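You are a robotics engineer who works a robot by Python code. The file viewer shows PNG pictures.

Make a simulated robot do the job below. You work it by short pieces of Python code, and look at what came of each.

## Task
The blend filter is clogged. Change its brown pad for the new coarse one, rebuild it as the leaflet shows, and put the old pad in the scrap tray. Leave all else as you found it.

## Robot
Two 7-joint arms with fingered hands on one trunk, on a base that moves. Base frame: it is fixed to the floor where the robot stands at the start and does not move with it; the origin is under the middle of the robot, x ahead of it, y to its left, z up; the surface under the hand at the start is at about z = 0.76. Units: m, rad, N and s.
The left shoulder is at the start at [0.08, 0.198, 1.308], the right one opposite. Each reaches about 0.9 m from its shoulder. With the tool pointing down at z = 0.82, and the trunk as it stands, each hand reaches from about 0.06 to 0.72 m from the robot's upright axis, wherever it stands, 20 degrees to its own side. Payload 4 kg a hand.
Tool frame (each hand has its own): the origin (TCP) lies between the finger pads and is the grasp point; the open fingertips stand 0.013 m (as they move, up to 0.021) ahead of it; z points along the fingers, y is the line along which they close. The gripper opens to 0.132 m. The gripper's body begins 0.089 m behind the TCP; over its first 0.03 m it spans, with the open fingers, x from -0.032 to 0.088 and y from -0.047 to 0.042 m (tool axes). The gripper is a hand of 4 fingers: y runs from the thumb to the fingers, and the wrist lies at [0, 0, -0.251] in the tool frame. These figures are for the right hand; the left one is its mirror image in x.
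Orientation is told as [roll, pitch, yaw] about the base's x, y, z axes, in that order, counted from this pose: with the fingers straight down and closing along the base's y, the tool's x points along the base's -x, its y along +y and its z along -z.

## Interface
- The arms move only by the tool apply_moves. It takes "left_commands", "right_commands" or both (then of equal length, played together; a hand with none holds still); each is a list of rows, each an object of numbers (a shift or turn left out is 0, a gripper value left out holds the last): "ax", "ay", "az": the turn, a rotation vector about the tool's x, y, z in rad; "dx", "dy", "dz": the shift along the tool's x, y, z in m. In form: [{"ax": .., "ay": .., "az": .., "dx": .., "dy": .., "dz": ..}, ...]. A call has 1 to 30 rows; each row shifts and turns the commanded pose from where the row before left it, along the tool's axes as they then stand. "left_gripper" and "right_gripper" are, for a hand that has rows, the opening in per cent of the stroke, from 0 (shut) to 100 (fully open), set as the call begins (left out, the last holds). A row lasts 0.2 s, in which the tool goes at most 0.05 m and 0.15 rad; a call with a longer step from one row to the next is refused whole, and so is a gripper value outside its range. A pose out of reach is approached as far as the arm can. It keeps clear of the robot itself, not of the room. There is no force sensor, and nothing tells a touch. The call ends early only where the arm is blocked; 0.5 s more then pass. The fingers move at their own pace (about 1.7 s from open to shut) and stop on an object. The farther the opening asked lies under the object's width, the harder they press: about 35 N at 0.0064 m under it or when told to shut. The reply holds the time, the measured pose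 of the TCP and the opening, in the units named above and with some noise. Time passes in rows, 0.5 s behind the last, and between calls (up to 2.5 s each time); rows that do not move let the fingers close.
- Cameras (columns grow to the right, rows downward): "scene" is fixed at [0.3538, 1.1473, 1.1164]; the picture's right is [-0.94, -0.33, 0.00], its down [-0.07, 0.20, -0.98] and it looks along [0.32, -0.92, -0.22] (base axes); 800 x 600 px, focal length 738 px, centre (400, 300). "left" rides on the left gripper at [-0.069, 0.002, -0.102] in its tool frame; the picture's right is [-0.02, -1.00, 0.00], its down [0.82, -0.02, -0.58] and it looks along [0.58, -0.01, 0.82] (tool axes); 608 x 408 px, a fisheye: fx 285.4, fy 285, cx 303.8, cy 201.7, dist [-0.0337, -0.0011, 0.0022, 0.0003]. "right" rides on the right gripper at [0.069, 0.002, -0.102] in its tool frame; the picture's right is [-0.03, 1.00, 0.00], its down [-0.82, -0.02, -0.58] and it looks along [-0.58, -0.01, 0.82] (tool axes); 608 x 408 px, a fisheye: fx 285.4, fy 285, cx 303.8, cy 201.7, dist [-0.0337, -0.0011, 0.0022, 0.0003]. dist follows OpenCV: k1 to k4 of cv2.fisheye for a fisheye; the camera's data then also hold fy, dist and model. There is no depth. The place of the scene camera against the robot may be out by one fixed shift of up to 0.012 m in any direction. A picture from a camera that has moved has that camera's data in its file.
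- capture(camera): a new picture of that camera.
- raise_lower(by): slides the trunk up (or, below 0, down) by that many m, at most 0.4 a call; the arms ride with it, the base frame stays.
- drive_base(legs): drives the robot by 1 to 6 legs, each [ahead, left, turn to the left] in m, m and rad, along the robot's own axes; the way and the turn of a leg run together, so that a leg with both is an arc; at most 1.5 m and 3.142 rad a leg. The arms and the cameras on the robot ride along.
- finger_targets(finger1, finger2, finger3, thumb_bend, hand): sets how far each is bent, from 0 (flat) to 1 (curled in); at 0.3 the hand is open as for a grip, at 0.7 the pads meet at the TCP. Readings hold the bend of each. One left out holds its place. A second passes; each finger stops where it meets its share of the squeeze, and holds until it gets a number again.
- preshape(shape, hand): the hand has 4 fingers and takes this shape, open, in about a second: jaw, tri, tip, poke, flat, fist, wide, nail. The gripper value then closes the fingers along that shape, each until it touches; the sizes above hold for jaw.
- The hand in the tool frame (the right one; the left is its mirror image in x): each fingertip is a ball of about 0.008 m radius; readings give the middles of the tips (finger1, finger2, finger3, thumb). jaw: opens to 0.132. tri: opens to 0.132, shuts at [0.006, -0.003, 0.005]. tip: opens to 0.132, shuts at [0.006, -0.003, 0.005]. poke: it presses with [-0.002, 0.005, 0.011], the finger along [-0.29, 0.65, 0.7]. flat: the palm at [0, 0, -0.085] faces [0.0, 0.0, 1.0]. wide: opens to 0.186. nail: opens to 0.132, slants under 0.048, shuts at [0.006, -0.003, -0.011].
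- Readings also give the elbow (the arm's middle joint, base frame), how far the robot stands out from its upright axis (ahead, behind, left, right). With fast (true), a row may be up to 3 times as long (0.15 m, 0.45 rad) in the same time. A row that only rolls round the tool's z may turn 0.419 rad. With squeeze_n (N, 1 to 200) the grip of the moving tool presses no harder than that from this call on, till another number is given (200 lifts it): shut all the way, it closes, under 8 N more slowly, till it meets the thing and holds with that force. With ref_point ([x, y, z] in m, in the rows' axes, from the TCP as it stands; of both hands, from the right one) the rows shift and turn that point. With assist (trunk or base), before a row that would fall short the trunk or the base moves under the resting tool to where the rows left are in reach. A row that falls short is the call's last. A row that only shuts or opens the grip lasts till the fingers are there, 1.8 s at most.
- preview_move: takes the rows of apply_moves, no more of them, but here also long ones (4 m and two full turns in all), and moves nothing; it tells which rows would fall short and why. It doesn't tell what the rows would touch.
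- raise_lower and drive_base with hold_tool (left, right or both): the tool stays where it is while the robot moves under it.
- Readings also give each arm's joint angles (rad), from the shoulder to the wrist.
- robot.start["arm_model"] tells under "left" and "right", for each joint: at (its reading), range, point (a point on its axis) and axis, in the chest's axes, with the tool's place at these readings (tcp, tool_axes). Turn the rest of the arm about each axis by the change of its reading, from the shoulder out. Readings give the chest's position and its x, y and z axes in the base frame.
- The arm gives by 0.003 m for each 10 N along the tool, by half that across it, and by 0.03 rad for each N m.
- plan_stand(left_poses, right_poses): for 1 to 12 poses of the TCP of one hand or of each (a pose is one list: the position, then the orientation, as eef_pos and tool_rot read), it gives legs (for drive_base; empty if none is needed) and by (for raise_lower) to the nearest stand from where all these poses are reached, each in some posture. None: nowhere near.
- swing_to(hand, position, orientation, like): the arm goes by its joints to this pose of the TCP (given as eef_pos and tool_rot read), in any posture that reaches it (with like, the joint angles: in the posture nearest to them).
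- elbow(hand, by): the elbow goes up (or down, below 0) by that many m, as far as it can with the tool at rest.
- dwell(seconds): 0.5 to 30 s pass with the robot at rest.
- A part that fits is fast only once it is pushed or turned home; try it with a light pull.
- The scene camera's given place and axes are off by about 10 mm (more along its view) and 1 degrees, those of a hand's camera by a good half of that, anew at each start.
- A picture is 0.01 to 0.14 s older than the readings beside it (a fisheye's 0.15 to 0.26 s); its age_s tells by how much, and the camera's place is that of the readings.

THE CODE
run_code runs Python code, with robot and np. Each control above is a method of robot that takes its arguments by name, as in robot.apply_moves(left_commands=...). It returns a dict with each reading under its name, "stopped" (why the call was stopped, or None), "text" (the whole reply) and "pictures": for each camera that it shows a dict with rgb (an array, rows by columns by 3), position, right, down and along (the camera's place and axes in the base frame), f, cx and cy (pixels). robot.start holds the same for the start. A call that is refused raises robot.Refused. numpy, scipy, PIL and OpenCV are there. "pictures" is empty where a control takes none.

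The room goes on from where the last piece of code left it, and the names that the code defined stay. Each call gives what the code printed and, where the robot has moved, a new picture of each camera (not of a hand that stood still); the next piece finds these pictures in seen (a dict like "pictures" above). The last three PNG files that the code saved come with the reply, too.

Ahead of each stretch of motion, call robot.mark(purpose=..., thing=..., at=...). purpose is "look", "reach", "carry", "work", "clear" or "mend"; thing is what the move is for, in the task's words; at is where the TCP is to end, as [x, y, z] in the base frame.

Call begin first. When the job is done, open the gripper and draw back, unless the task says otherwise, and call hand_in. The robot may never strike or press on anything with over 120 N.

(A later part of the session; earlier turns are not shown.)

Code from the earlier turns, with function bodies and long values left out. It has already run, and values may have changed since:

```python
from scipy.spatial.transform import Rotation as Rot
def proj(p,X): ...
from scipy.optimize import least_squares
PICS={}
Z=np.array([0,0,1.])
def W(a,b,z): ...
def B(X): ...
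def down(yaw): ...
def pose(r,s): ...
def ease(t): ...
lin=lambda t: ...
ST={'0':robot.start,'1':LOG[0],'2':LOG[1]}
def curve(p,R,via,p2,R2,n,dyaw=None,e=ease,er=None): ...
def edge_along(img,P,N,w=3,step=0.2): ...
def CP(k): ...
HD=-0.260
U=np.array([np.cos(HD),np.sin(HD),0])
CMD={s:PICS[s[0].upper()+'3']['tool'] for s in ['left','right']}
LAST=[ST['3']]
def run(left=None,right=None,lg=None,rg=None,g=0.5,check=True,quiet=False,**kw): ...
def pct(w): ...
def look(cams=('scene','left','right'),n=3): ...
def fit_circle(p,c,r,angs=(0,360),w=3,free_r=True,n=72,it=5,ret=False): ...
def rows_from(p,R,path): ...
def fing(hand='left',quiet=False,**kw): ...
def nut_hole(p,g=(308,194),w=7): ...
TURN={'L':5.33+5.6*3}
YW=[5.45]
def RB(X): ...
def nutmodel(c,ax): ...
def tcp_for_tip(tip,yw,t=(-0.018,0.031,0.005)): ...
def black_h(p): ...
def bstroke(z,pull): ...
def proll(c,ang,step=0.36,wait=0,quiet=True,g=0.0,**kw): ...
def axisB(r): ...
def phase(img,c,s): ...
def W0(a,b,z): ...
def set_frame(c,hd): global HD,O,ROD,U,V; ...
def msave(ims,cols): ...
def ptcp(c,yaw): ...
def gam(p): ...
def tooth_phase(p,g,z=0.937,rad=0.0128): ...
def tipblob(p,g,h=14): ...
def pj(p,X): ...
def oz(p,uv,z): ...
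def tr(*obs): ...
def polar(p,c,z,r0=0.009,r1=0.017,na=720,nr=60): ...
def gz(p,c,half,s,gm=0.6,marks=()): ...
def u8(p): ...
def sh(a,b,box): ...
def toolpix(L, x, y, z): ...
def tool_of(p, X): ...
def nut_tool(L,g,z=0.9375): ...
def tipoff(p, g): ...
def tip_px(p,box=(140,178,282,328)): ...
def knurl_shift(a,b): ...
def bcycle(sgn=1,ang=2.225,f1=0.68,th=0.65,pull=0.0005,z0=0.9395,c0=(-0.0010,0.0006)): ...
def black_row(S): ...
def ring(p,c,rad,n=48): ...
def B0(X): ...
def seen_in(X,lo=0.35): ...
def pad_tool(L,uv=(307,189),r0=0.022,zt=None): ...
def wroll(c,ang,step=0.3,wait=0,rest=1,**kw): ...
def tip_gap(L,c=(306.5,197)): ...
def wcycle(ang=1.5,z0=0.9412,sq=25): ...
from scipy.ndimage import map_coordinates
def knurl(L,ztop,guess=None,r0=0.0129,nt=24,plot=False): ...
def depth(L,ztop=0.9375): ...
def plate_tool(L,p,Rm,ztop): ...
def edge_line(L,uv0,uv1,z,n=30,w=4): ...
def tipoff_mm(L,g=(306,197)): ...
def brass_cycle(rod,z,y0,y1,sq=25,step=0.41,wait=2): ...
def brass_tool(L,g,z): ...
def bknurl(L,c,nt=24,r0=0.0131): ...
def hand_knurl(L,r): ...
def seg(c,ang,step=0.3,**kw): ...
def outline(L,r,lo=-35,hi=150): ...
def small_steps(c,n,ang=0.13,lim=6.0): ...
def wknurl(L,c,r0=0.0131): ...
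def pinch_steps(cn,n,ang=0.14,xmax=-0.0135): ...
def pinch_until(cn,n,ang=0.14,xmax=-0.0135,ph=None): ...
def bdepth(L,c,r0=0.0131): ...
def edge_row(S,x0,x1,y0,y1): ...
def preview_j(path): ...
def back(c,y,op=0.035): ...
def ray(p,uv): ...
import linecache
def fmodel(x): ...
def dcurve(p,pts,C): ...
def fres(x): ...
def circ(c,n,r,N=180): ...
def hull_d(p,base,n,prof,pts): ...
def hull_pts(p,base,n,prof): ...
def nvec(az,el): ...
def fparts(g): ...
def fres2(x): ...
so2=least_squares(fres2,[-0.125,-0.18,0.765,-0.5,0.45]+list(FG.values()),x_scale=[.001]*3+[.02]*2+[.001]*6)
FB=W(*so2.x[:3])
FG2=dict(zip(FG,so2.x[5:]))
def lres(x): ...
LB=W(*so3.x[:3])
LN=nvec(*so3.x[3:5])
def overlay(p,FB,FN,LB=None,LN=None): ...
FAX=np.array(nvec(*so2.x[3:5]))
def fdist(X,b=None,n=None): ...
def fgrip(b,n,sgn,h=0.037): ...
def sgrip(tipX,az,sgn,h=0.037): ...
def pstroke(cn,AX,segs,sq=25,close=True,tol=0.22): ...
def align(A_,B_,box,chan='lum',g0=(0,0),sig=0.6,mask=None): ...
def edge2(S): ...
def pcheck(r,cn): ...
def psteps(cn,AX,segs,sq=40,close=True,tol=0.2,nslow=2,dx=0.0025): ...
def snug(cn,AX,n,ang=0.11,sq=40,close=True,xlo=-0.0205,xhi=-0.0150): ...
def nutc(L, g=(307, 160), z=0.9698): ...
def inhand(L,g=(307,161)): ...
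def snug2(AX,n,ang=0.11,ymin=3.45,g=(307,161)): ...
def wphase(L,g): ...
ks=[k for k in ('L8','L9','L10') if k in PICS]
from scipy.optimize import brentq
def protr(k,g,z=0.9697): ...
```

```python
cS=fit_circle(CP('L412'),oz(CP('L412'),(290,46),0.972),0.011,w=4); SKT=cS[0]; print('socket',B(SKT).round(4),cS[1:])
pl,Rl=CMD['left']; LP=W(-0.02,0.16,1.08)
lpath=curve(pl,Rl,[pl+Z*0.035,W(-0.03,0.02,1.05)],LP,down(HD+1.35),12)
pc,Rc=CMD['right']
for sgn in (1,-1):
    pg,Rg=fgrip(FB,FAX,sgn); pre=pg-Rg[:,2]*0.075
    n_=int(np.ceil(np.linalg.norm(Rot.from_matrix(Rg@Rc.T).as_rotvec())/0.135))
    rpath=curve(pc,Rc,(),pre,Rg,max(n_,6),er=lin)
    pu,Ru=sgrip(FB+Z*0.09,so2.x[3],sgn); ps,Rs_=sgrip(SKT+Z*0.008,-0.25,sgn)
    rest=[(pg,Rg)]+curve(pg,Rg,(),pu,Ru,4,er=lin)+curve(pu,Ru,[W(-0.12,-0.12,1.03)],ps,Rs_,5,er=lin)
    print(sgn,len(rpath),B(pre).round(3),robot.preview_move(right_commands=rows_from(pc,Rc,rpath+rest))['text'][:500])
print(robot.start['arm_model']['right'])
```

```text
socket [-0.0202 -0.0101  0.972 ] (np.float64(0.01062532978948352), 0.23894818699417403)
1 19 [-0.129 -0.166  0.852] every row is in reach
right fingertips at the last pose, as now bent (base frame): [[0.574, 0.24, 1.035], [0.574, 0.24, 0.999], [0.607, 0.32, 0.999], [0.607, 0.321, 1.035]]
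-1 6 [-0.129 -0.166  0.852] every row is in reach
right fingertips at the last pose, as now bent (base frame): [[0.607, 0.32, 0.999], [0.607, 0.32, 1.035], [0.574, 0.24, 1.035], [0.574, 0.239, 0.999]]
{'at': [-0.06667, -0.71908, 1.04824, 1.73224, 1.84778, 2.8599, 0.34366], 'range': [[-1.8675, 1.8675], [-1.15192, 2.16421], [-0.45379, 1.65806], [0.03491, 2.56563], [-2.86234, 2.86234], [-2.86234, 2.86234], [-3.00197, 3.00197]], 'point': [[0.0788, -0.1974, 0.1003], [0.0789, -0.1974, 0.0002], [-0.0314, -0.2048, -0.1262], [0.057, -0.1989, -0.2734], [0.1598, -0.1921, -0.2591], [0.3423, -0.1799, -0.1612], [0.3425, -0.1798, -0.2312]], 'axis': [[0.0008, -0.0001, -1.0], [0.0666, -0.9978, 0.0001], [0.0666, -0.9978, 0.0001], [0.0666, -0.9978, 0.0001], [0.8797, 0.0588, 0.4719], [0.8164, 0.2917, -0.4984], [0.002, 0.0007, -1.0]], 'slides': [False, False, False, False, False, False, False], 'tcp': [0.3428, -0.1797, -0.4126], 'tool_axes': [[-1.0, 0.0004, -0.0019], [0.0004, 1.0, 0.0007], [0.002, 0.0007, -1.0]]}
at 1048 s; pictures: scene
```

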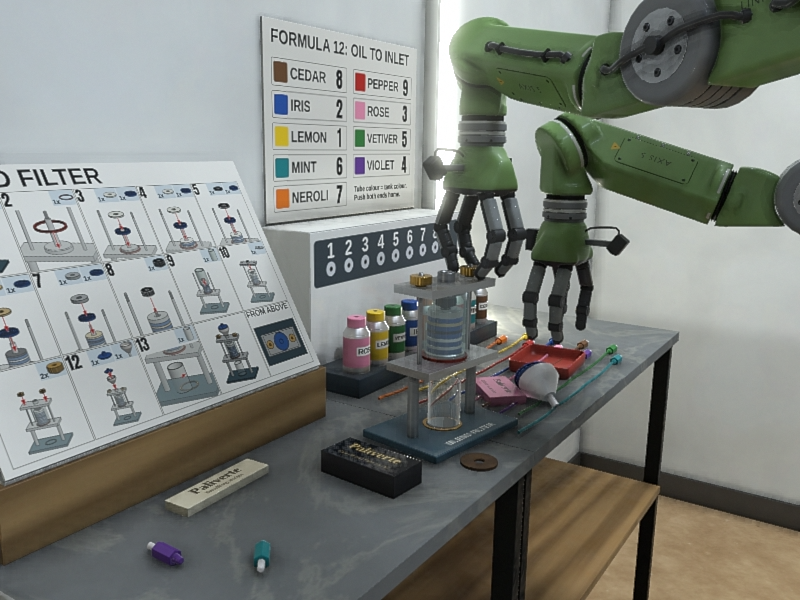

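```python
AM=robot.start['arm_model']['right']
def fkR(q,r=None):
    r=r or LAST[0]; p=np.array(AM['tcp']); R=np.array(AM['tool_axes']).T; pts=[np.array(x) for x in AM['point']]
    for i in range(6,-1,-1):
        M=Rot.from_rotvec(np.array(AM['axis'][i])*(q[i]-AM['at'][i])).as_matrix(); o=np.array(AM['point'][i]); p=o+M@(p-o); R=M@R
        for j in range(i+1,7): pts[j]=o+M@(pts[j]-o)
    C=np.array(r['chest axes']).T; c=np.array(r['chest position'])
    return c+C@p,C@R,[c+C@x for x in pts]
q0=np.array(LAST[0]['right_joint angles']); print(fkR(q0)[0],LAST[0]['right_eef_pos'])
lo,hi=np.array(AM['range']).T
def ikR(p,R,q):
    def f(x):
        a,b,_=fkR(x); return np.r_[(a-p)*10,Rot.from_matrix(b@R.T).as_rotvec()*2,(x-q)*0.01]
    s=least_squares(f,np.clip(q,lo+1e-4,hi-1e-4),bounds=(lo,hi)); return s.x,np.linalg.norm(s.fun[:6])
for sgn,az in ((1,-0.25),(1,0.3),(-1,-0.3)):
    pg,Rg=fgrip(FB,FAX,sgn); pre=pg-Rg[:,2]*0.075
    pu,Ru=sgrip(FB+Z*0.09,so2.x[3],sgn); ps,Rs_=sgrip(SKT+Z*0.008,az,sgn)
    seq=curve(pc,Rc,(),pre,Rg,10,er=lin)+[(pg,Rg)]+curve(pg,Rg,(),pu,Ru,6,er=lin)+curve(pu,Ru,[W(-0.12,-0.12,1.03)],ps,Rs_,6,er=lin)
    q=q0.copy(); print('sgn',sgn,az)
    for i,(p,R) in enumerate(seq):
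        q,e=ikR(p,R,q)
        if i in (9,10,12,14,16,18,20,22): print(i,q.round(2),round(e,3),'elbow',B(fkR(q)[2][3]).round(2),'wrist',B(fkR(q)[2][5]).round(2))
```

```text
[0.46934322 0.10706674 0.87510979] [0.4703, 0.1081, 0.8734]
sgn 1 -0.25
9 [-0.55 -0.19 -0.04  1.94  2.12  1.85 -0.99] 0.0 elbow [-0.49 -0.23  1.07] wrist [-0.21 -0.09  1.08]
10 [-0.44 -0.09 -0.12  1.71  2.27  1.53 -0.87] 0.0 elbow [-0.47 -0.22  1.07] wrist [-0.19 -0.11  1.01]
12 [-0.73 -0.14 -0.16  1.7   1.83  1.56 -0.48] 0.0 elbow [-0.49 -0.23  1.07] wrist [-0.25 -0.06  0.98]
14 [-0.97 -0.1  -0.2   1.59  1.36  1.82 -0.3 ] 0.0 elbow [-0.48 -0.23  1.07] wrist [-0.3  -0.02  0.95]
16 [-1.08  0.04 -0.26  1.31  0.92  2.1  -0.22] 0.0 elbow [-0.46 -0.21  1.07] wrist [-0.32  0.    0.89]
18 [-1.13 -0.23 -0.14  1.81  0.93  1.96 -0.51] 0.0 elbow [-0.49 -0.27  1.07] wrist [-0.34 -0.01  1.  ]
20 [-1.14 -0.18 -0.1   1.83  1.03  1.75 -0.52] 0.0 elbow [-0.48 -0.25  1.07] wrist [-0.33  0.02  1.03]
22 [-1.04  0.02 -0.12  1.62  1.14  1.42 -0.35] 0.0 elbow [-0.45 -0.19  1.07] wrist [-0.27  0.05  1.02]
sgn 1 0.3
9 [-0.55 -0.19 -0.04  1.94  2.12  1.85 -0.99] 0.0 elbow [-0.49 -0.23  1.07] wrist [-0.21 -0.09  1.08]
10 [-0.44 -0.09 -0.12  1.71  2.27  1.53 -0.87] 0.0 elbow [-0.47 -0.22  1.07] wrist [-0.19 -0.11  1.01]
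12 [-0.73 -0.14 -0.16  1.7   1.83  1.56 -0.48] 0.0 elbow [-0.49 -0.23  1.07] wrist [-0.25 -0.06  0.98]
14 [-0.97 -0.1  -0.2   1.59  1.36  1.82 -0.3 ] 0.0 elbow [-0.48 -0.23  1.07] wrist [-0.3  -0.02  0.95]
16 [-1.08  0.04 -0.26  1.31  0.92  2.1  -0.22] 0.0 elbow [-0.46 -0.21  1.07] wrist [-0.32  0.    0.89]
18 [-1.11 -0.35 -0.15  1.91  1.03  1.69 -0.34] 0.0 elbow [-0.51 -0.3   1.08] wrist [-0.36 -0.05  1.  ]
20 [-0.98 -0.42 -0.13  2.03  1.21  1.09 -0.19] 0.0 elbow [-0.54 -0.31  1.09] wrist [-0.35 -0.07  1.03]
22 [-0.67 -0.25 -0.14  1.89  1.23  0.33  0.18] 0.0 elbow [-0.52 -0.25  1.08] wrist [-0.27 -0.09  1.02]
sgn -1 -0.3
9 [-0.55 -0.13 -0.15  1.99  2.12  1.85  2.15] 0.0 elbow [-0.49 -0.23  1.07] wrist [-0.21 -0.09  1.08]
10 [-0.44 -0.04 -0.22  1.76  2.27  1.53  2.27] 0.0 elbow [-0.47 -0.22  1.07] wrist [-0.19 -0.11  1.01]
12 [-0.73 -0.09 -0.25  1.75  1.83  1.56  2.67] 0.0 elbow [-0.49 -0.23  1.07] wrist [-0.25 -0.06  0.98]
14 [-0.97 -0.06 -0.28  1.63  1.36  1.82  2.84] 0.0 elbow [-0.48 -0.23  1.07] wrist [-0.3  -0.02  0.95]
16 [-1.08  0.08 -0.34  1.34  0.92  2.1   2.93] 0.0 elbow [-0.46 -0.21  1.07] wrist [-0.32  0.    0.89]
18 [-1.13 -0.17 -0.23  1.84  0.92  1.98  2.61] 0.0 elbow [-0.49 -0.26  1.07] wrist [-0.34 -0.01  1.  ]
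20 [-1.14 -0.11 -0.19  1.86  1.01  1.8   2.59] 0.0 elbow [-0.47 -0.24  1.07] wrist [-0.32  0.02  1.03]
22 [-1.05  0.1  -0.21  1.63  1.12  1.5   2.76] 0.0 elbow [-0.44 -0.18  1.07] wrist [-0.27  0.07  1.02]
at 1048 s; pictures: none, as the robot has not moved
```

```python
pg,Rg=fgrip(FB,FAX,1); pre=pg-Rg[:,2]*0.065
rpath=curve(pc,Rc,[(pc+pre)/2+Z*0.012],pre,Rg,20,er=lin)
robot.mark(purpose="mend", thing="funnel lying on the bench", at=[float(v) for v in pg])
r=run(left=lpath,right=rpath+[rpath[-1]]*2,lg=pct(0.032),rg=pct(0.072),g=0.0); YW[0]=1.35
P=look(('scene','right','left'),6); S=P['S']; Rz=P['R']
q=pj(Rz,FB+FAX*0.04)
msave([gz(Rz,(int(q[0]),int(q[1])),(80,80),5,0.6,marks=overlay(Rz,FB,FAX,LB,LN)),gz(S,(450,280),(50,50),8,0.7)],2)
```

```text
t 1053.5 stopped None
left B [-0.0195  0.1599  1.0802] err [ 0.0005 -0.0001  0.0002] tilt [-0.003 -0.001] yaw 1.347 roterr [-0.    -0.003 -0.004] w 0.0323 j [0.035, -0.37, 1.63, 0.77, 1.958, 2.738, -1.347]
   tips [[-0.0182, 0.0237, 0.0054], [0.0182, 0.0238, 0.0055], [0.0176, -0.0234, 0.006], [-0.0179, -0.0239, 0.0059]] [0.6, 0.61, 0.6, 0.6]
right B [-0.1237 -0.1674  0.8427] err [ 0.0014  0.0014 -0.0009] tilt [-0.001  0.475] yaw 2.415 roterr [-0.004 -0.004  0.   ] w 0.0709 j [-0.539, -0.209, 0.005, 1.894, 2.14, 1.81, -0.976]
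   tips [[0.018, 0.0432, 0.005], [-0.0177, 0.0434, 0.005], [-0.0178, -0.0431, 0.0045], [0.0176, -0.044, 0.0048]] [0.48, 0.49, 0.49, 0.49]
look 413
at 1054 s; pictures: scene, right, left, p260.png
```

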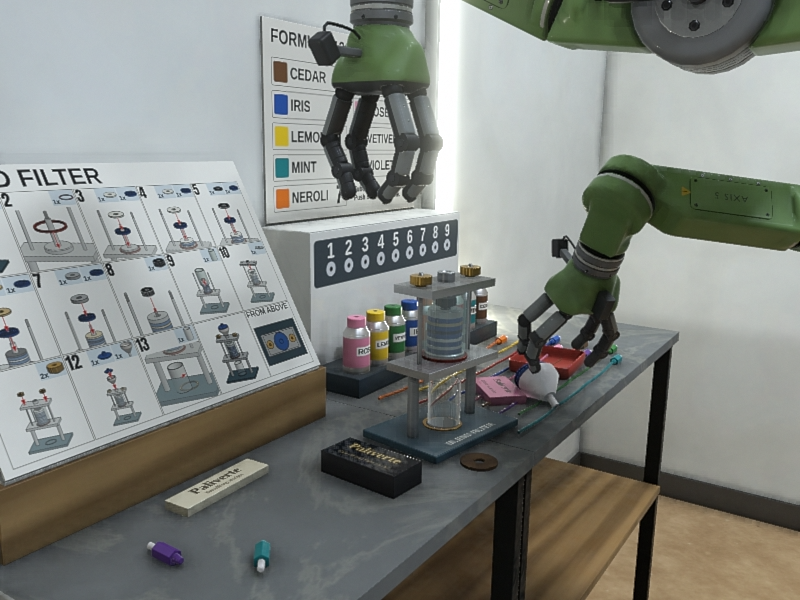

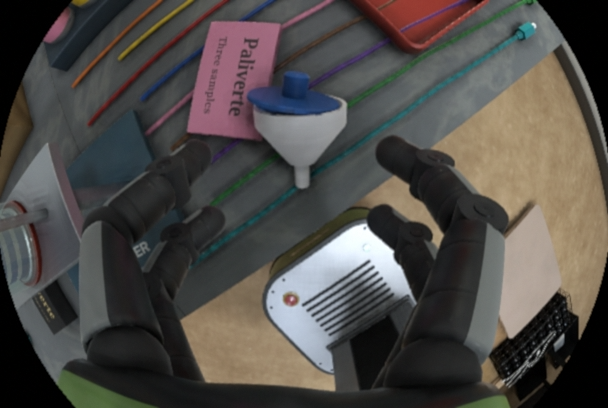

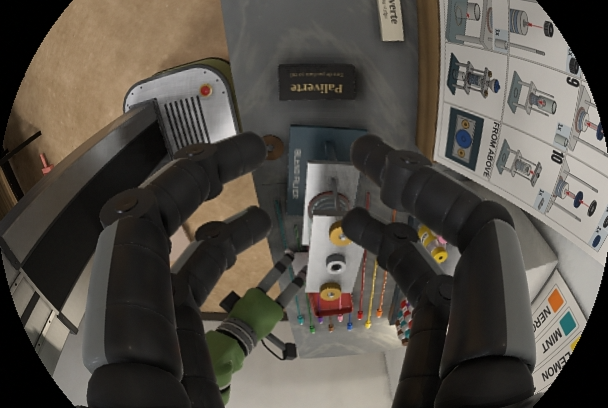

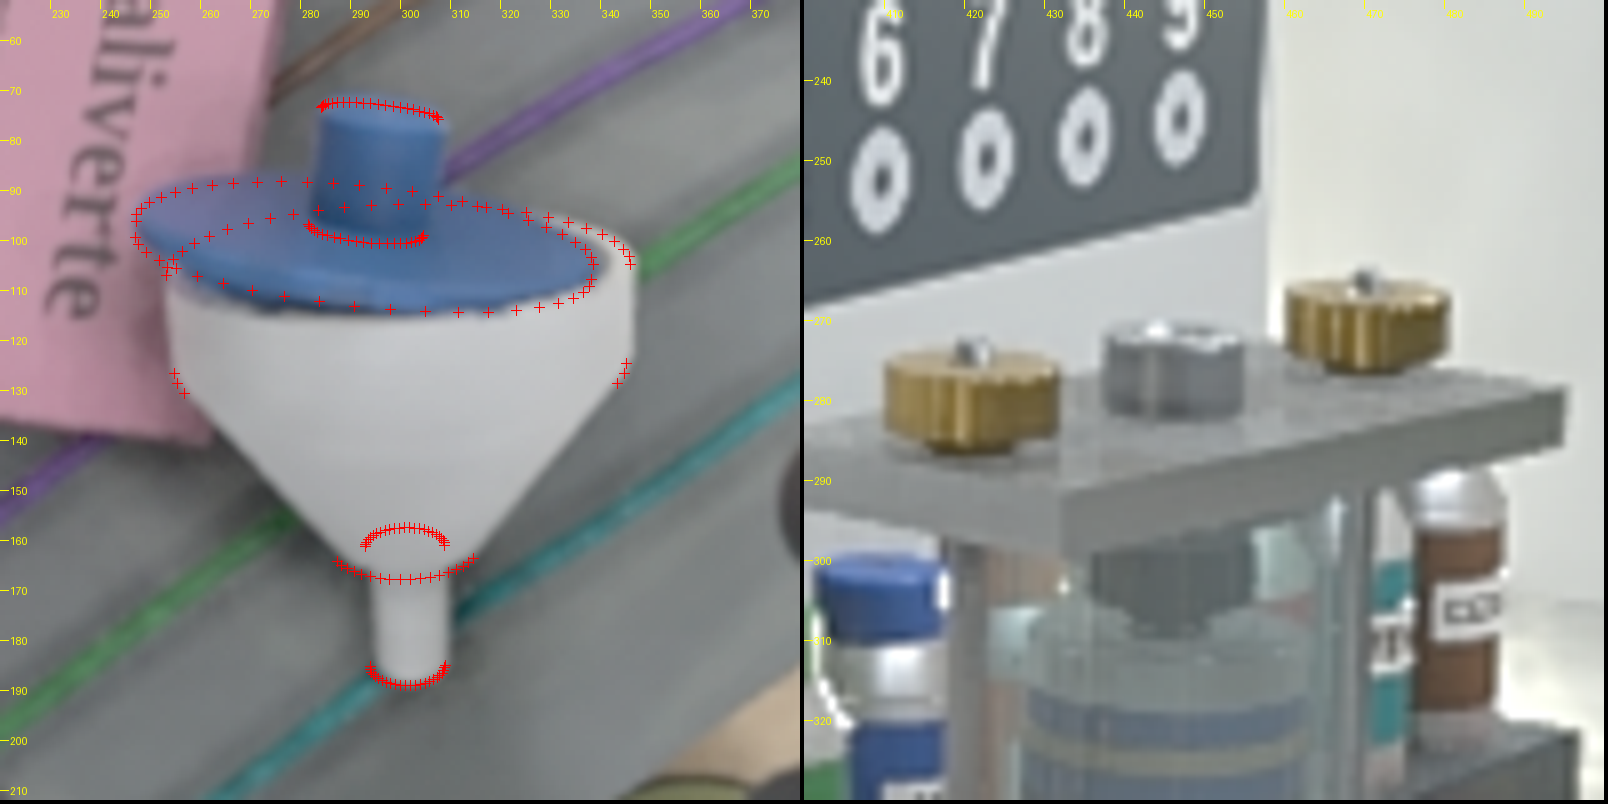

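```python
pm,Rm_=pose(r,'right'); err=pm-CMD['right'][0]
pg,Rg=fgrip(FB,FAX,1,h=0.0362); pc,Rc=CMD['right']
path=curve(pc,Rc,(),pg-err*0.7,Rg,5)
r=run(right=path+[path[-1]],g=0.0,squeeze_n=20)
P=look(('scene','right'),6); S=P['S']; Rz=P['R']
pm,Rm_=pose(r,'right'); print('tip in tool',(Rm_.T@(FB-pm)).round(4),'axis',(Rm_.T@FAX).round(3))
msave([gz(Rz,(300,180),(130,110),4,0.6,marks=overlay(Rz,FB,FAX,LB,LN)),gz(S,(535,375),(55,55),8,0.7)],2)
```

```text
t 1055.5 stopped None
right B [-0.1033 -0.1883  0.7845] err [ 0.0014  0.0005 -0.0014] tilt [-0.001  0.471] yaw 2.412 roterr [-0.    -0.002 -0.003] w 0.0709 j [-0.443, -0.124, -0.066, 1.702, 2.26, 1.546, -0.873]
   tips [[0.018, 0.0432, 0.005], [-0.0177, 0.0434, 0.005], [-0.0178, -0.0431, 0.0045], [0.0176, -0.044, 0.0048]] [0.48, 0.49, 0.49, 0.49]
look 414
tip in tool [-0.0364  0.      0.004 ] axis [ 1.    -0.003  0.001]
at 1056 s; pictures: scene, right
```

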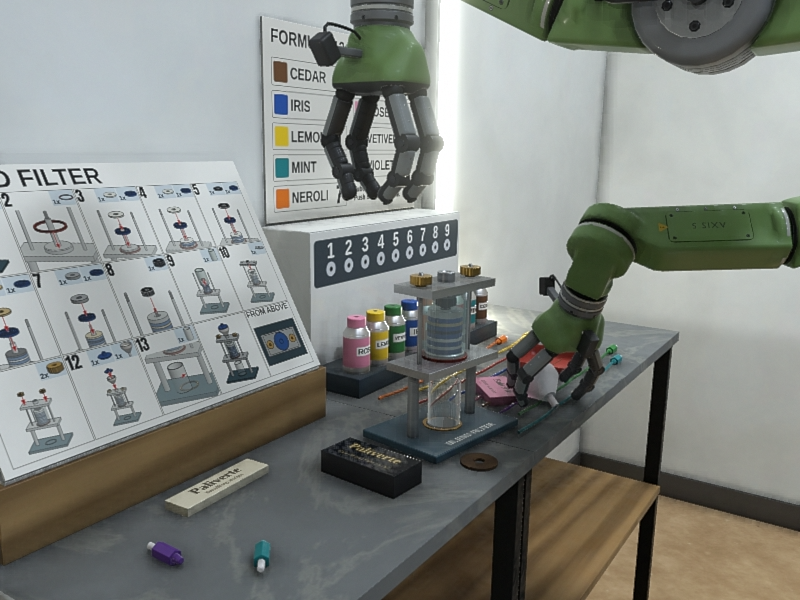

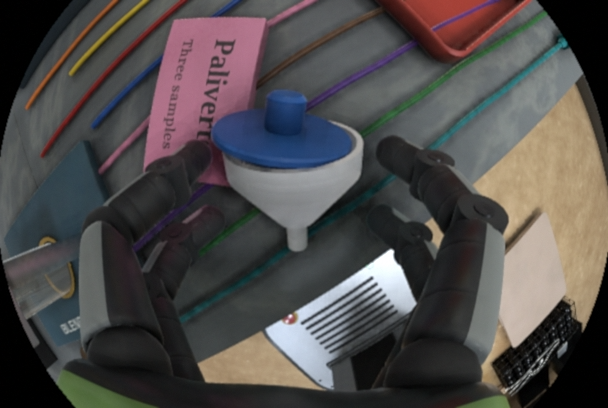

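View /workdir/runs/start0/p261.png

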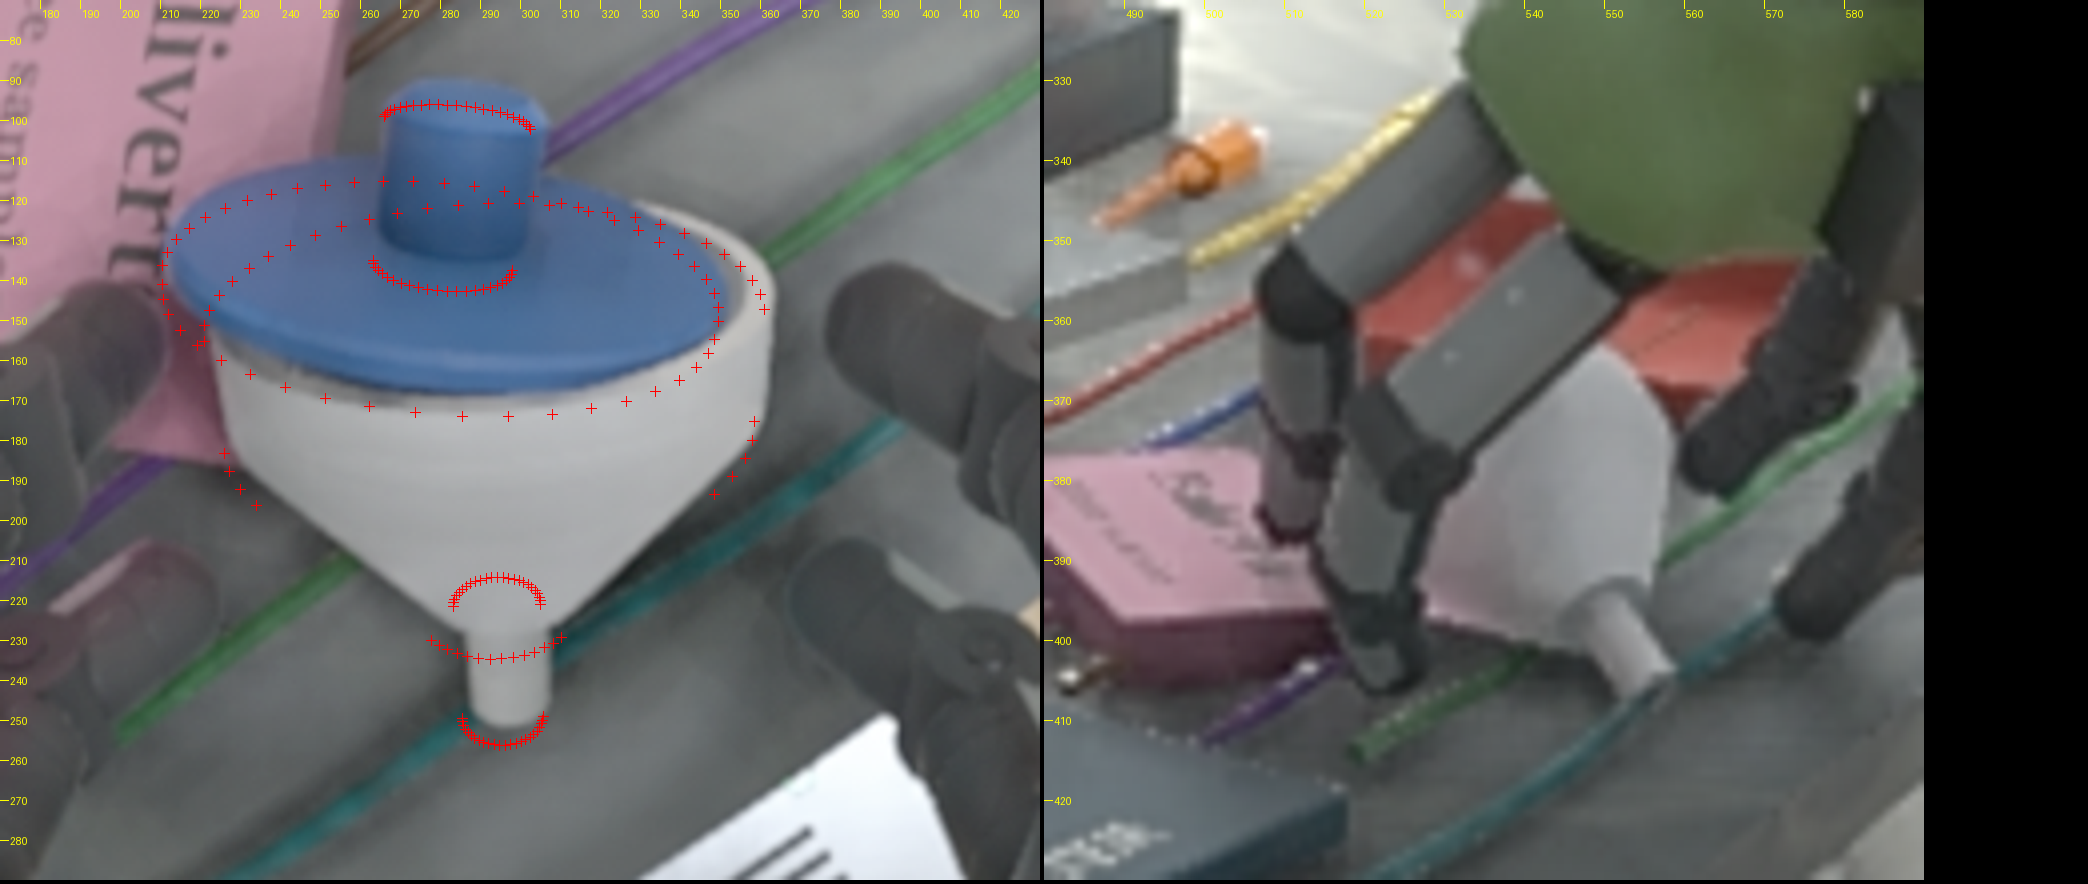

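```python
stem_,body_=fparts(FG2)
def mask_edge_fit(p,b,n,parts,w=5,skip=None):
    """points on the model's outline, moved to the nearest strong edge"""
    out=[]
    for prof in parts:
        H=hull_pts(p,b,n,prof); H=np.vstack([H,H[:1]]); s=np.r_[0,np.cumsum(np.linalg.norm(np.diff(H,axis=0),axis=1))]
        t=np.arange(0,s[-1],3.0); Q=np.stack([np.interp(t,s,H[:,i]) for i in (0,1)],1)
        T=np.stack([np.interp(t+0.5,s,H[:,i])-np.interp(t-0.5,s,H[:,i]) for i in (0,1)],1); N=np.stack([T[:,1],-T[:,0]],1); N/=np.linalg.norm(N,axis=1)[:,None]+1e-9
        E,sc=edge_along(p['rgb'],Q,N,w=w); out.append(E)
    return out
def fres3(x):
    b=FB+Rm_@x[:3]; n=FAX+Rm_@np.array([0,x[3],x[4]]); n/=np.linalg.norm(n); e=[]
    e+=list(hull_d(Rz,b,n,stem_,[(297,251.6),(287,240),(307.6,240),(290,249.3),(304.5,249)]))
    e+=list(hull_d(Rz,b,n,body_,[(224.5,165),(226.5,180),(235,190.5),(260,209),(282,225.5),(312,221),(335,201),(355,181.5),(362,165),(364,144),(355,130.5),(335,121.5)]))
    e+=list(hull_d(S,b,n,stem_,[(558.7,403.8),(555,398.5),(549,404),(552,409)]))
    e+=list(hull_d(S,b,n,body_,[(530,397.2),(540,399.8),(556,388),(558,378),(555,368)]))
    return np.r_[e,x[3:]/0.02]
s4=least_squares(fres3,[0,0,0,0,0],x_scale=[.001]*3+[.02]*2); print(s4.x.round(4),s4.fun.round(1))
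print('tip in tool',(Rm_.T@(FB-pm)+s4.x[:3]).round(4))
for t_ in r['right_fingertips']: print(pj(Rz,pm+Rm_@np.array(t_)).round(1))
```

```text
[ 0.0023  0.0007  0.0015 -0.0024 -0.0094] [ 0.3 -0.5  0.6 -0.1  0.2  0.6  1.4  0.4 -0.5 -0.8 -2.  -0.7 -0.7  1.4  1.6 -0.7 -1.2  0.6  0.3  0.1  0.6  0.7  0.2  0.1  0.5  0.8 -0.1 -0.5]
tip in tool [-0.0341  0.0008  0.0055]
[392.1 154.7]
[381.7 219.4]
[210. 221.]
[193.4 158.6]
at 1056 s; pictures: none, as the robot has not moved
```

```python
pc,Rc=CMD['right']; p2=pc+Rc@np.array([0.002,0.0005,0.0003])
r=run(right=[(p2,Rc)],rg=pct(0.064),g=0.0,quiet=True)
r=fing(hand='right',finger1=0.68,thumb_bend=0.68,finger2=0.635,finger3=0.635)
P=look(('scene','right'),4); S=P['S']; Rz=P['R']
msave([gz(Rz,(300,180),(130,110),4,0.6),gz(S,(535,375),(55,55),8,0.7)],2)
```

```text
t 1057.5 stopped None
right B [-0.1024 -0.1892  0.7873] err [0.0012 0.0013 0.0008] tilt [0.001 0.475] yaw 2.414 roterr [-0.005 -0.003 -0.002] w 0.0526 j [-0.44, -0.124, -0.065, 1.703, 2.257, 1.548, -0.88]
   tips [[0.018, 0.0402, 0.0079], [-0.0178, 0.022, 0.006], [-0.018, -0.0201, 0.0041], [0.0193, -0.0273, 0.0089]] [0.5, 0.61, 0.63, 0.63]
look 415
at 1058 s; pictures: scene, right
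```

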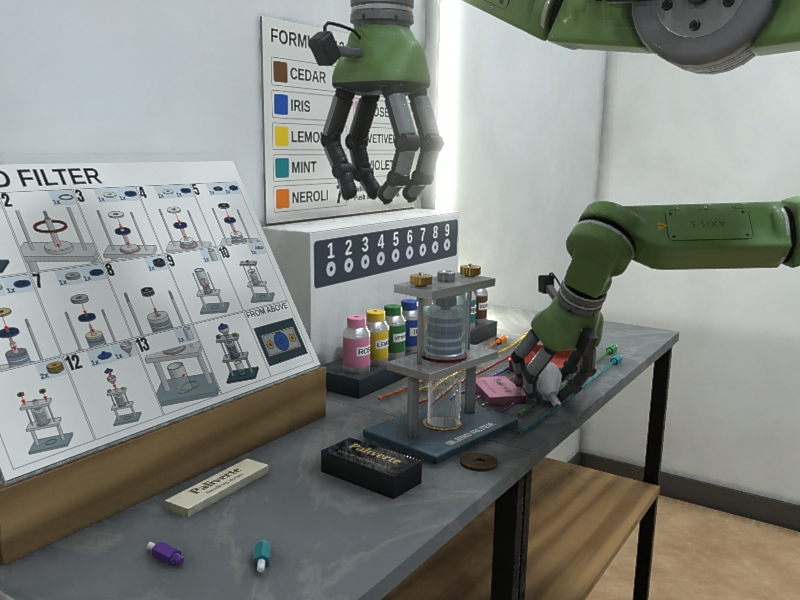

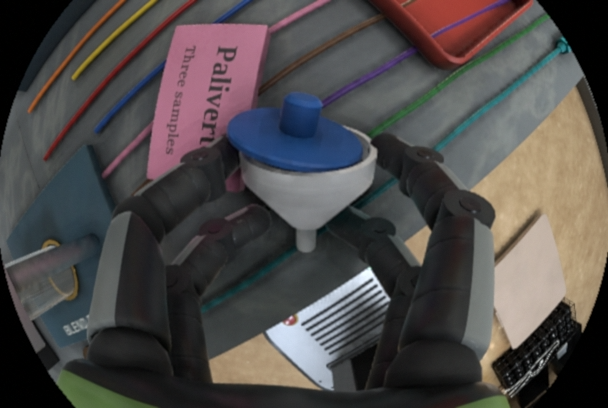

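View /workdir/runs/start0/p262.png

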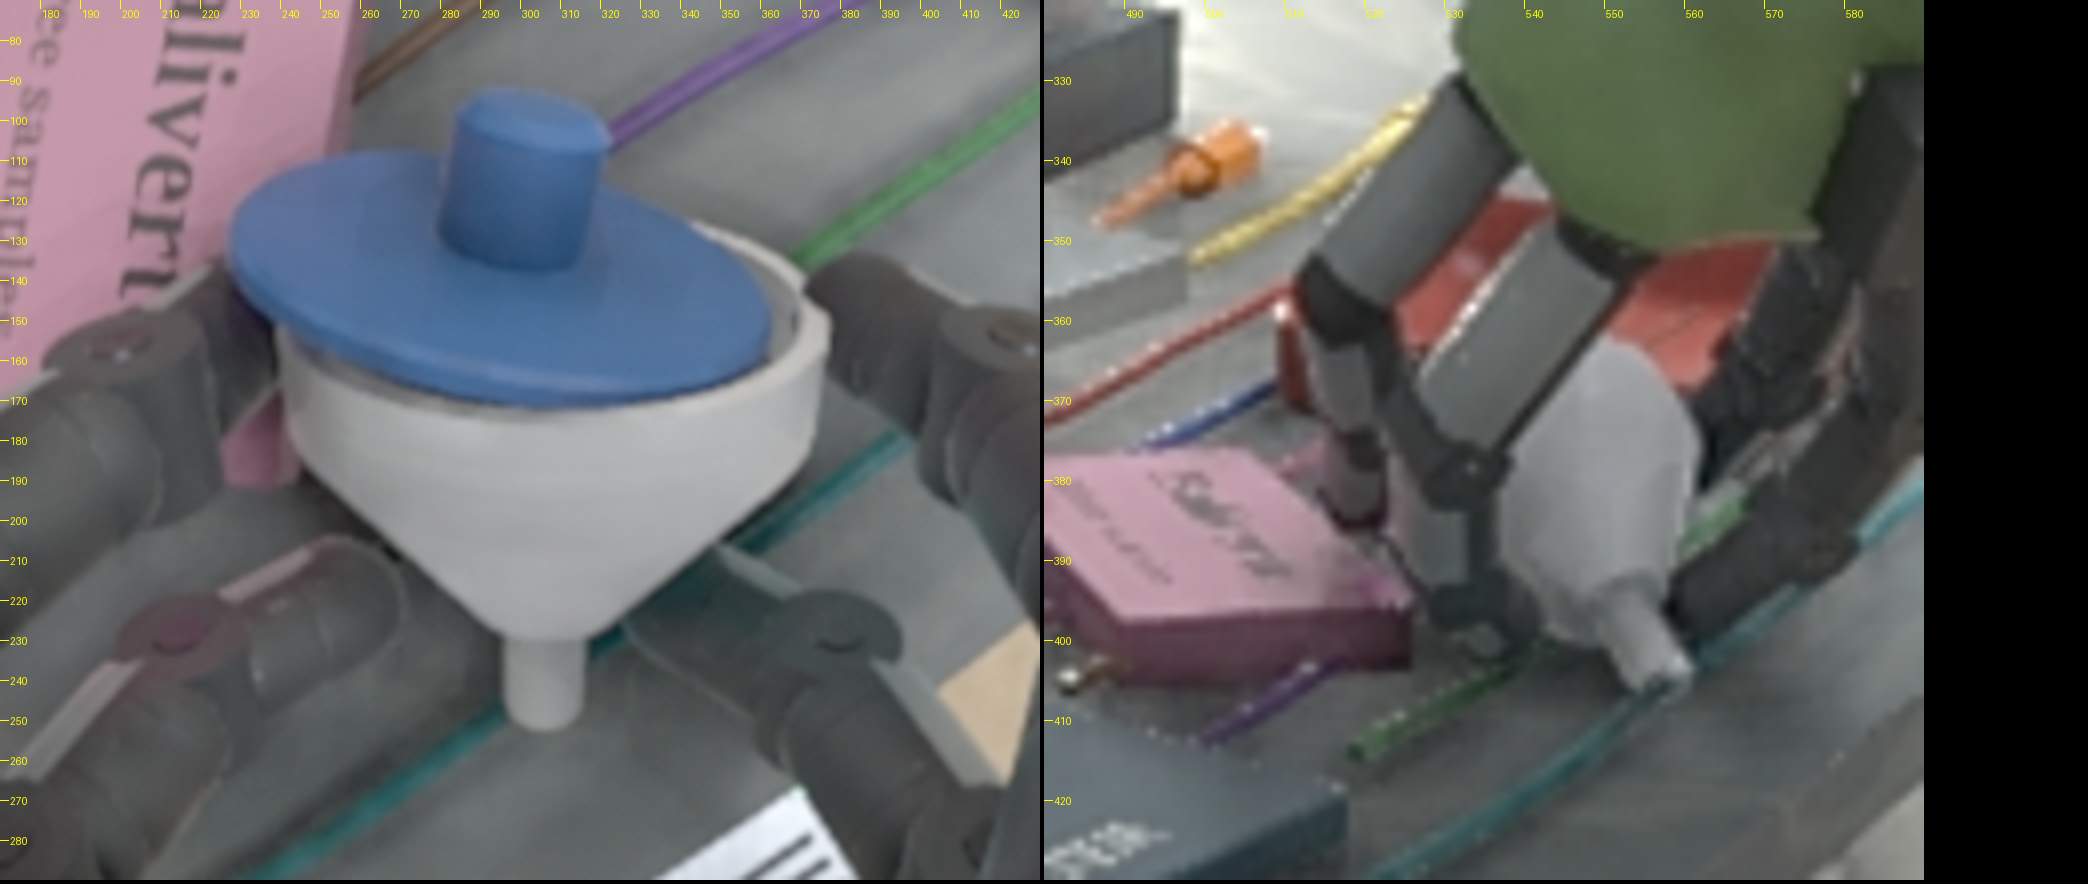

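```python
pm,Rm_=pose(r,'right')
def fit_funnel(pics,b0,n0,Rt,prior=0.1):
    def f(x):
        b=b0+Rt@x[:3]; n=n0+Rt@np.array([0,x[3],x[4]]); n/=np.linalg.norm(n); e=[]
        for p,st_,bd in pics:
            if len(st_): e+=list(hull_d(p,b,n,stem_,st_))
            if len(bd): e+=list(hull_d(p,b,n,body_,bd))
        return np.r_[e,x[3:]/prior]
    s=least_squares(f,[0,0,0,0,0],x_scale=[.001]*3+[.02]*2,loss='soft_l1'); x=s.x
    n=n0+Rt@np.array([0,x[3],x[4]]); return b0+Rt@x[:3],n/np.linalg.norm(n),s.fun.round(1)
b1,n1,e=fit_funnel([(Rz,[(306,252.7),(296,240),(316,240),(299,250),(313,250)],[(239,160),(241,178),(250,191),(275,213),(292,227),(322,226),(345,208),(368,187),(375,168),(377.5,152),(368,138),(350,128)]),
                    (S,[(561,404),(557.5,398),(551.5,404),(554.5,408.5)],[(562,378),(559,390),(559,369),(552,362.5),(540,397)])],FB,FAX,Rm_)
print(e,'tip',(Rm_.T@(b1-pm)).round(4),'axis',(Rm_.T@n1).round(3))
for t_ in r['right_fingertips']:
    X=pm+Rm_@np.array(t_); d=X-b1; print(np.round(fdist(X,b1,n1),4),(Rm_.T@(d-(d@n1)*n1)).round(4))
```

```text
[ 0.3 -0.4  0.2 -0.5 -0.1  0.7  0.9 -0.4 -0.1 -0.5 -0.5 -0.3 -1.   1.1  1.1 -1.5 -1.6  0.2  0.3  0.3  0.2  0.7  0.1  0.4 -0.1 -1.2  0.3 -0.2] tip [-0.0369  0.0048  0.0077] axis [ 1.     0.026 -0.018]
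[0.0055 0.0558 0.0339] [-0.0009  0.0339  0.0012]
[0.0054 0.0196 0.0167] [-0.0005  0.0166 -0.0013]
[0.0135 0.0183 0.0256] [ 0.0006 -0.0254 -0.0033]
[0.0052 0.0553 0.0337] [ 0.0009 -0.0336  0.0022]
at 1058 s; pictures: none, as the robot has not moved
```

```python
r=fing(hand='right',finger3=0.675)
pm,Rm_=pose(r,'right'); TIP_T=Rm_.T@(b1-pm); AX_T=Rm_.T@n1
def Rup(az):
    # tool pose in which the held funnel stands upright and the tool points along az
    _,R=sgrip(np.zeros(3),az,1); n=R@AX_T; ax=np.cross(n,Z); s=np.linalg.norm(ax)
    return (Rot.from_rotvec(ax/s*np.arcsin(s)).as_matrix()@R) if s>1e-9 else R
def tip_path(R0,tips,R1,n,e=ease,er=None):
    c=curve(tips[0],R0,tips[1:-1],tips[-1],R1,n,e=e,er=er or lin); return [(t-R@TIP_T,R) for t,R in c]
pc,Rc=CMD['right']; t0=pc+Rc@TIP_T
path=tip_path(Rc,[t0,t0+Z*0.02-0.002*U,W(-0.13,-0.155,0.86)],Rup(-0.62),12,er=ease)
robot.mark(purpose="carry", thing="funnel with lid", at=[float(v) for v in SKT+Z*0.028])
r=run(right=path+[path[-1]],g=0.0)
P=look(('scene','right'),4); S=P['S']; Rz=P['R']; q=pj(S,W(-0.13,-0.155,0.895))
msave([gz(Rz,(300,180),(130,110),4,0.6),gz(S,(int(q[0]),int(q[1])),(55,55),8,0.7)],2)
```

```text
t 1058.5 stopped None
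right B [-0.1023 -0.1897  0.7871] err [0.0013 0.0008 0.0006] tilt [0.001 0.475] yaw 2.414 roterr [-0.005 -0.003 -0.002] w 0.0526 j [-0.44, -0.124, -0.065, 1.703, 2.257, 1.548, -0.88]
   tips [[0.018, 0.0402, 0.0079], [-0.0173, 0.0204, 0.0051], [-0.0187, -0.0125, 0.0051], [0.0193, -0.0277, 0.0096]] [0.5, 0.63, 0.67, 0.63]
t 1061.3 stopped None
right B [-0.1316 -0.1463  0.8966] err [ 0.0006  0.0003 -0.0006] tilt [0.946 1.541] yaw -2.812 roterr [ 0.001 -0.002  0.003] w 0.0527 j [-1.141, -0.07, -0.182, 1.386, 0.951, 2.026, -0.26]
   tips [[0.018, 0.0402, 0.0079], [-0.0173, 0.0204, 0.0051], [-0.0187, -0.0125, 0.0051], [0.0193, -0.0277, 0.0096]] [0.5, 0.63, 0.67, 0.63]
look 416
at 1061 s; pictures: scene, right
```

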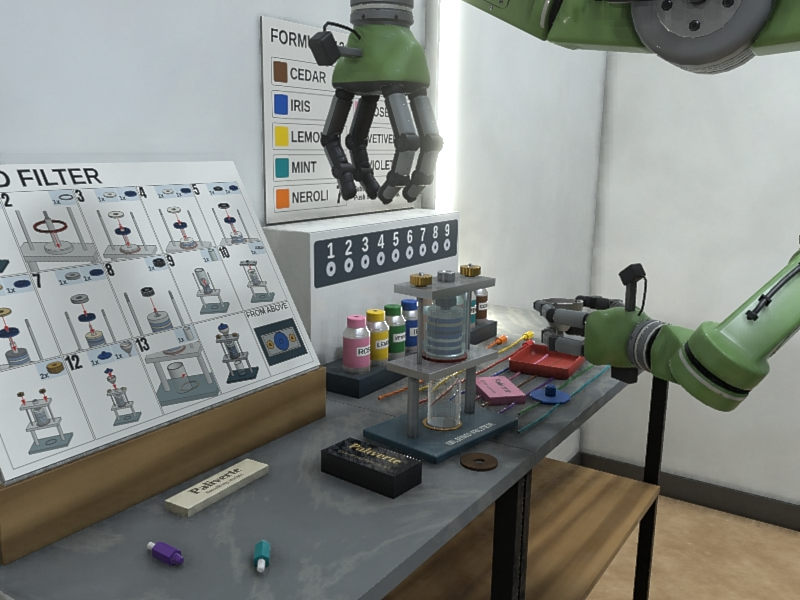

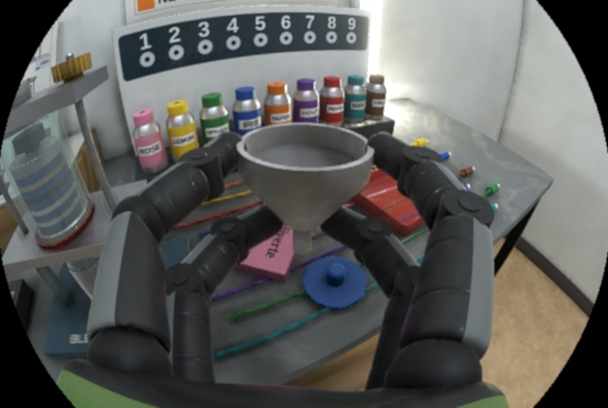

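```python
pm,Rm_=pose(r,'right'); b2=pm+Rm_@TIP_T; n2=Rm_@AX_T
f_=msave([gz(Rz,(305,190),(80,75),6,0.7,marks=overlay(Rz,b2,n2)),gz(S,(555,318),(35,32),14,0.7,marks=overlay(S,b2,n2))],2); print(f_)
```

```text
p264.png
at 1061 s; pictures: p264.png
```

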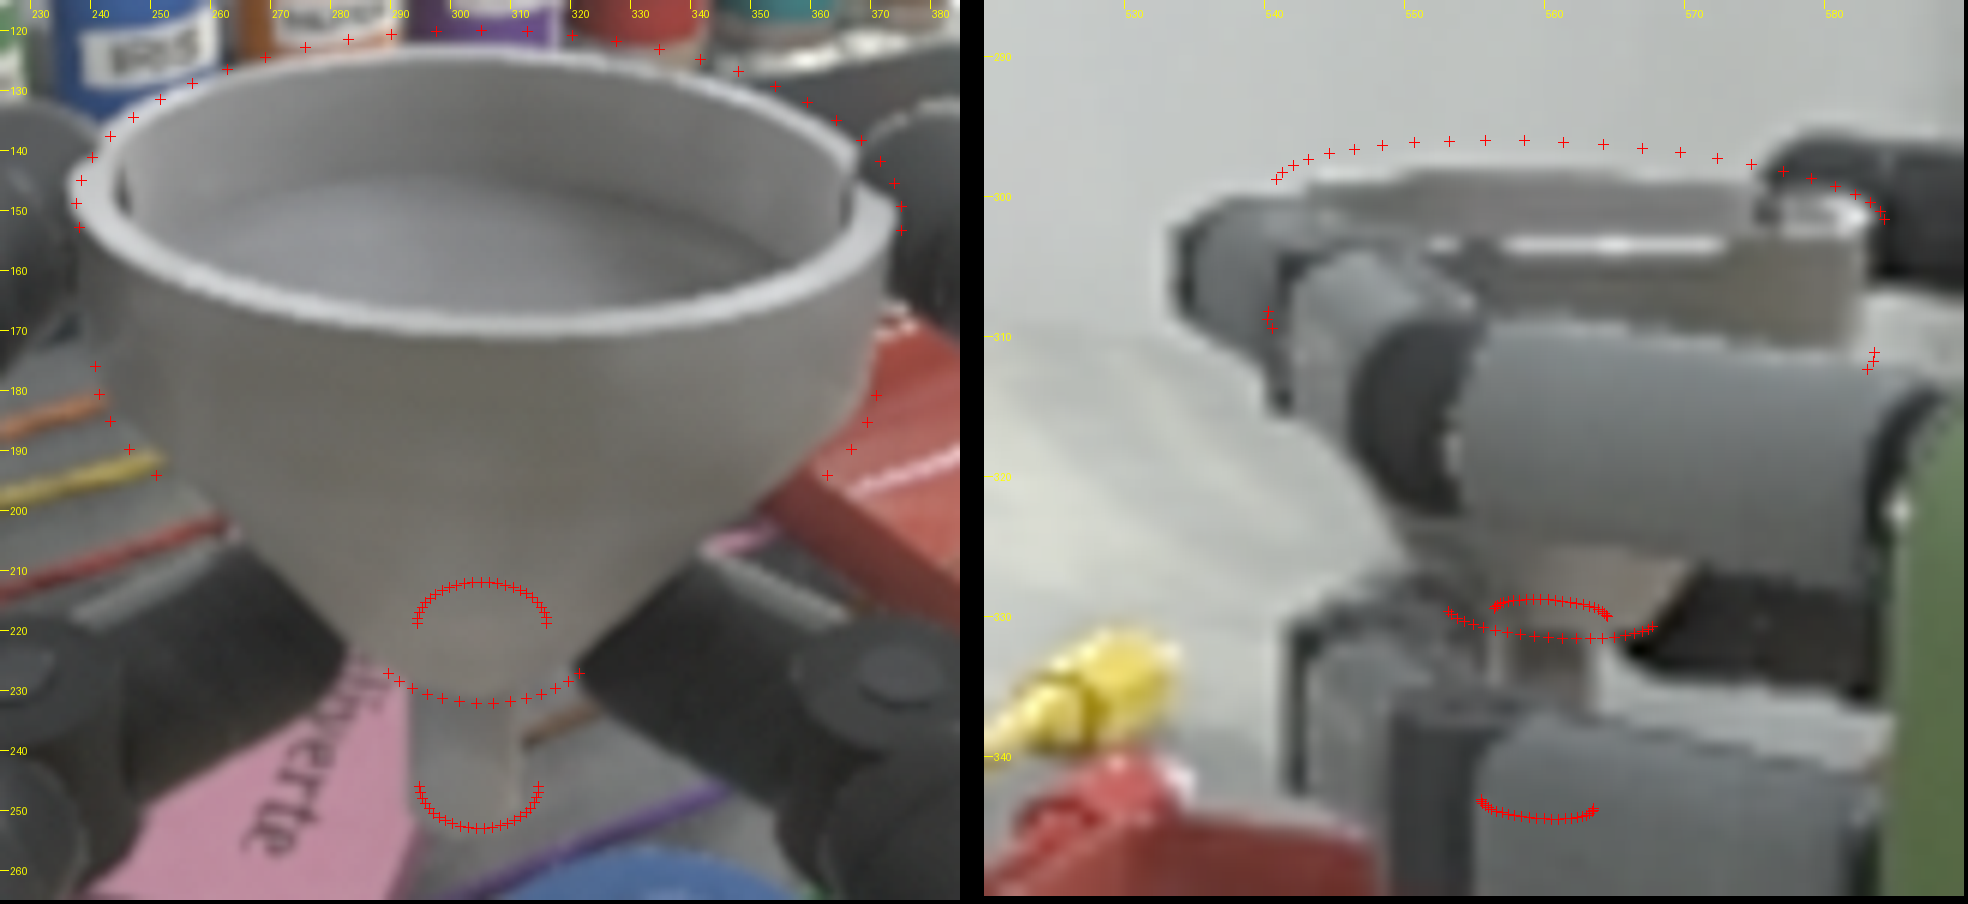

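```python
def fit_inhand(Rz,b0,n0,Rt):
    rim=[(236.3,146),(250,132.3),(275,125),(300,122.2),(325,123.5),(350,129.5),(374.5,151),(364,161.5),(345,168),(310,171.3),(275,168),(250,161)]
    def f(x):
        b=b0+Rt@x[:3]; n=n0+Rt@np.array([0,x[3],x[4]]); n/=np.linalg.norm(n)
        e=list(dcurve(Rz,rim,circ(b+n*FG2['hb'],n,FG2['rb'],720)))
        e+=list(hull_d(Rz,b,n,stem_,[(293,238),(293.2,246),(312,243),(302.5,254.8)]))
        e+=list(hull_d(Rz,b,n,body_,[(252,192),(264,204),(283,222),(322,223),(342,206),(360,190),(370,172)]))
        return np.r_[e,x[3:]/0.05,x[2]/0.002]
    s=least_squares(f,[0,0,0,0,0],x_scale=[.001]*3+[.02]*2,loss='soft_l1'); x=s.x; n=n0+Rt@np.array([0,x[3],x[4]])
    return b0+Rt@x[:3],n/np.linalg.norm(n),s.fun.round(1)
b3,n3,e=fit_inhand(Rz,b2,n2,Rm_); print(e,(Rm_.T@(b3-pm)).round(4),(Rm_.T@n3).round(3),TIP_T.round(4),AX_T.round(3))
TIP_T=Rm_.T@(b3-pm); AX_T=(Rm_.T@n3+AX_T)/2; AX_T/=np.linalg.norm(AX_T)
pc,Rc=CMD['right']; t0=pc+Rc@TIP_T; AZ=-0.25
path=tip_path(Rc,[t0,W(-0.125,-0.10,0.955),W(-0.085,-0.035,0.995),SKT+Z*0.016],Rup(AZ),11)
print([B(p+R@TIP_T).round(3).tolist() for p,R in path])
r=run(right=path+[path[-1]]*2,g=0.0)
P=look(('scene','right','left'),6); S=P['S']; Rz=P['R']; L=P['L']
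pm,Rm_=pose(r,'right'); b2=pm+Rm_@TIP_T; n2=Rm_@AX_T; print(B(b2).round(4),n2.round(3))
q=pj(L,SKT)
print(msave([gz(Rz,(305,235),(50,50),7,0.7,marks=overlay(Rz,b2,n2)+list(proj(Rz,circ(SKT,Z,0.0106,24)))),gz(S,(447,260),(25,25),14,0.7,marks=[pj(S,b2),pj(S,SKT)]),gz(L,(int(q[0]),int(q[1])),(35,35),10,0.7,marks=[pj(L,b2),pj(L,SKT)])],3))
```

```text
[-1.2  0.3  0.8  0.2 -0.1 -0.1 -2.  -0.6 -0.1  0.2  0.5 -0.4 -0.3 -0.5 -0.9  0.5 -0.1  0.1 -0.3 -1.3 -0.7 -0.7  0.5  0.2  1.2 -0.6] [-0.0373  0.0034  0.0062] [0.998 0.035 0.042] [-0.0372  0.0046  0.0073] [ 1.     0.026 -0.018]
[[-0.131, -0.148, 0.874], [-0.131, -0.14, 0.894], [-0.13, -0.128, 0.917], [-0.127, -0.113, 0.94], [-0.124, -0.095, 0.96], [-0.113, -0.069, 0.979], [-0.096, -0.044, 0.993], [-0.077, -0.03, 0.995], [-0.055, -0.02, 0.994], [-0.035, -0.013, 0.991], [-0.02, -0.01, 0.988]]
t 1064.1 stopped None
right B [-0.0239 -0.0038  1.0249] err [ 0.0017  0.0002 -0.0002] tilt [2.013 1.538] yaw -1.385 roterr [-0.    -0.002 -0.007] w 0.0527 j [-1.052, -0.024, -0.01, 1.587, 1.133, 1.443, -0.415]
   tips [[0.018, 0.0402, 0.0079], [-0.0183, 0.0192, 0.0049], [-0.0187, -0.0125, 0.0051], [0.0193, -0.0277, 0.0096]] [0.5, 0.63, 0.67, 0.63]
look 417
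[-0.0185 -0.0099  0.9878] [-0.002  0.     1.   ]
p265.png
at 1064 s; pictures: scene, right
```

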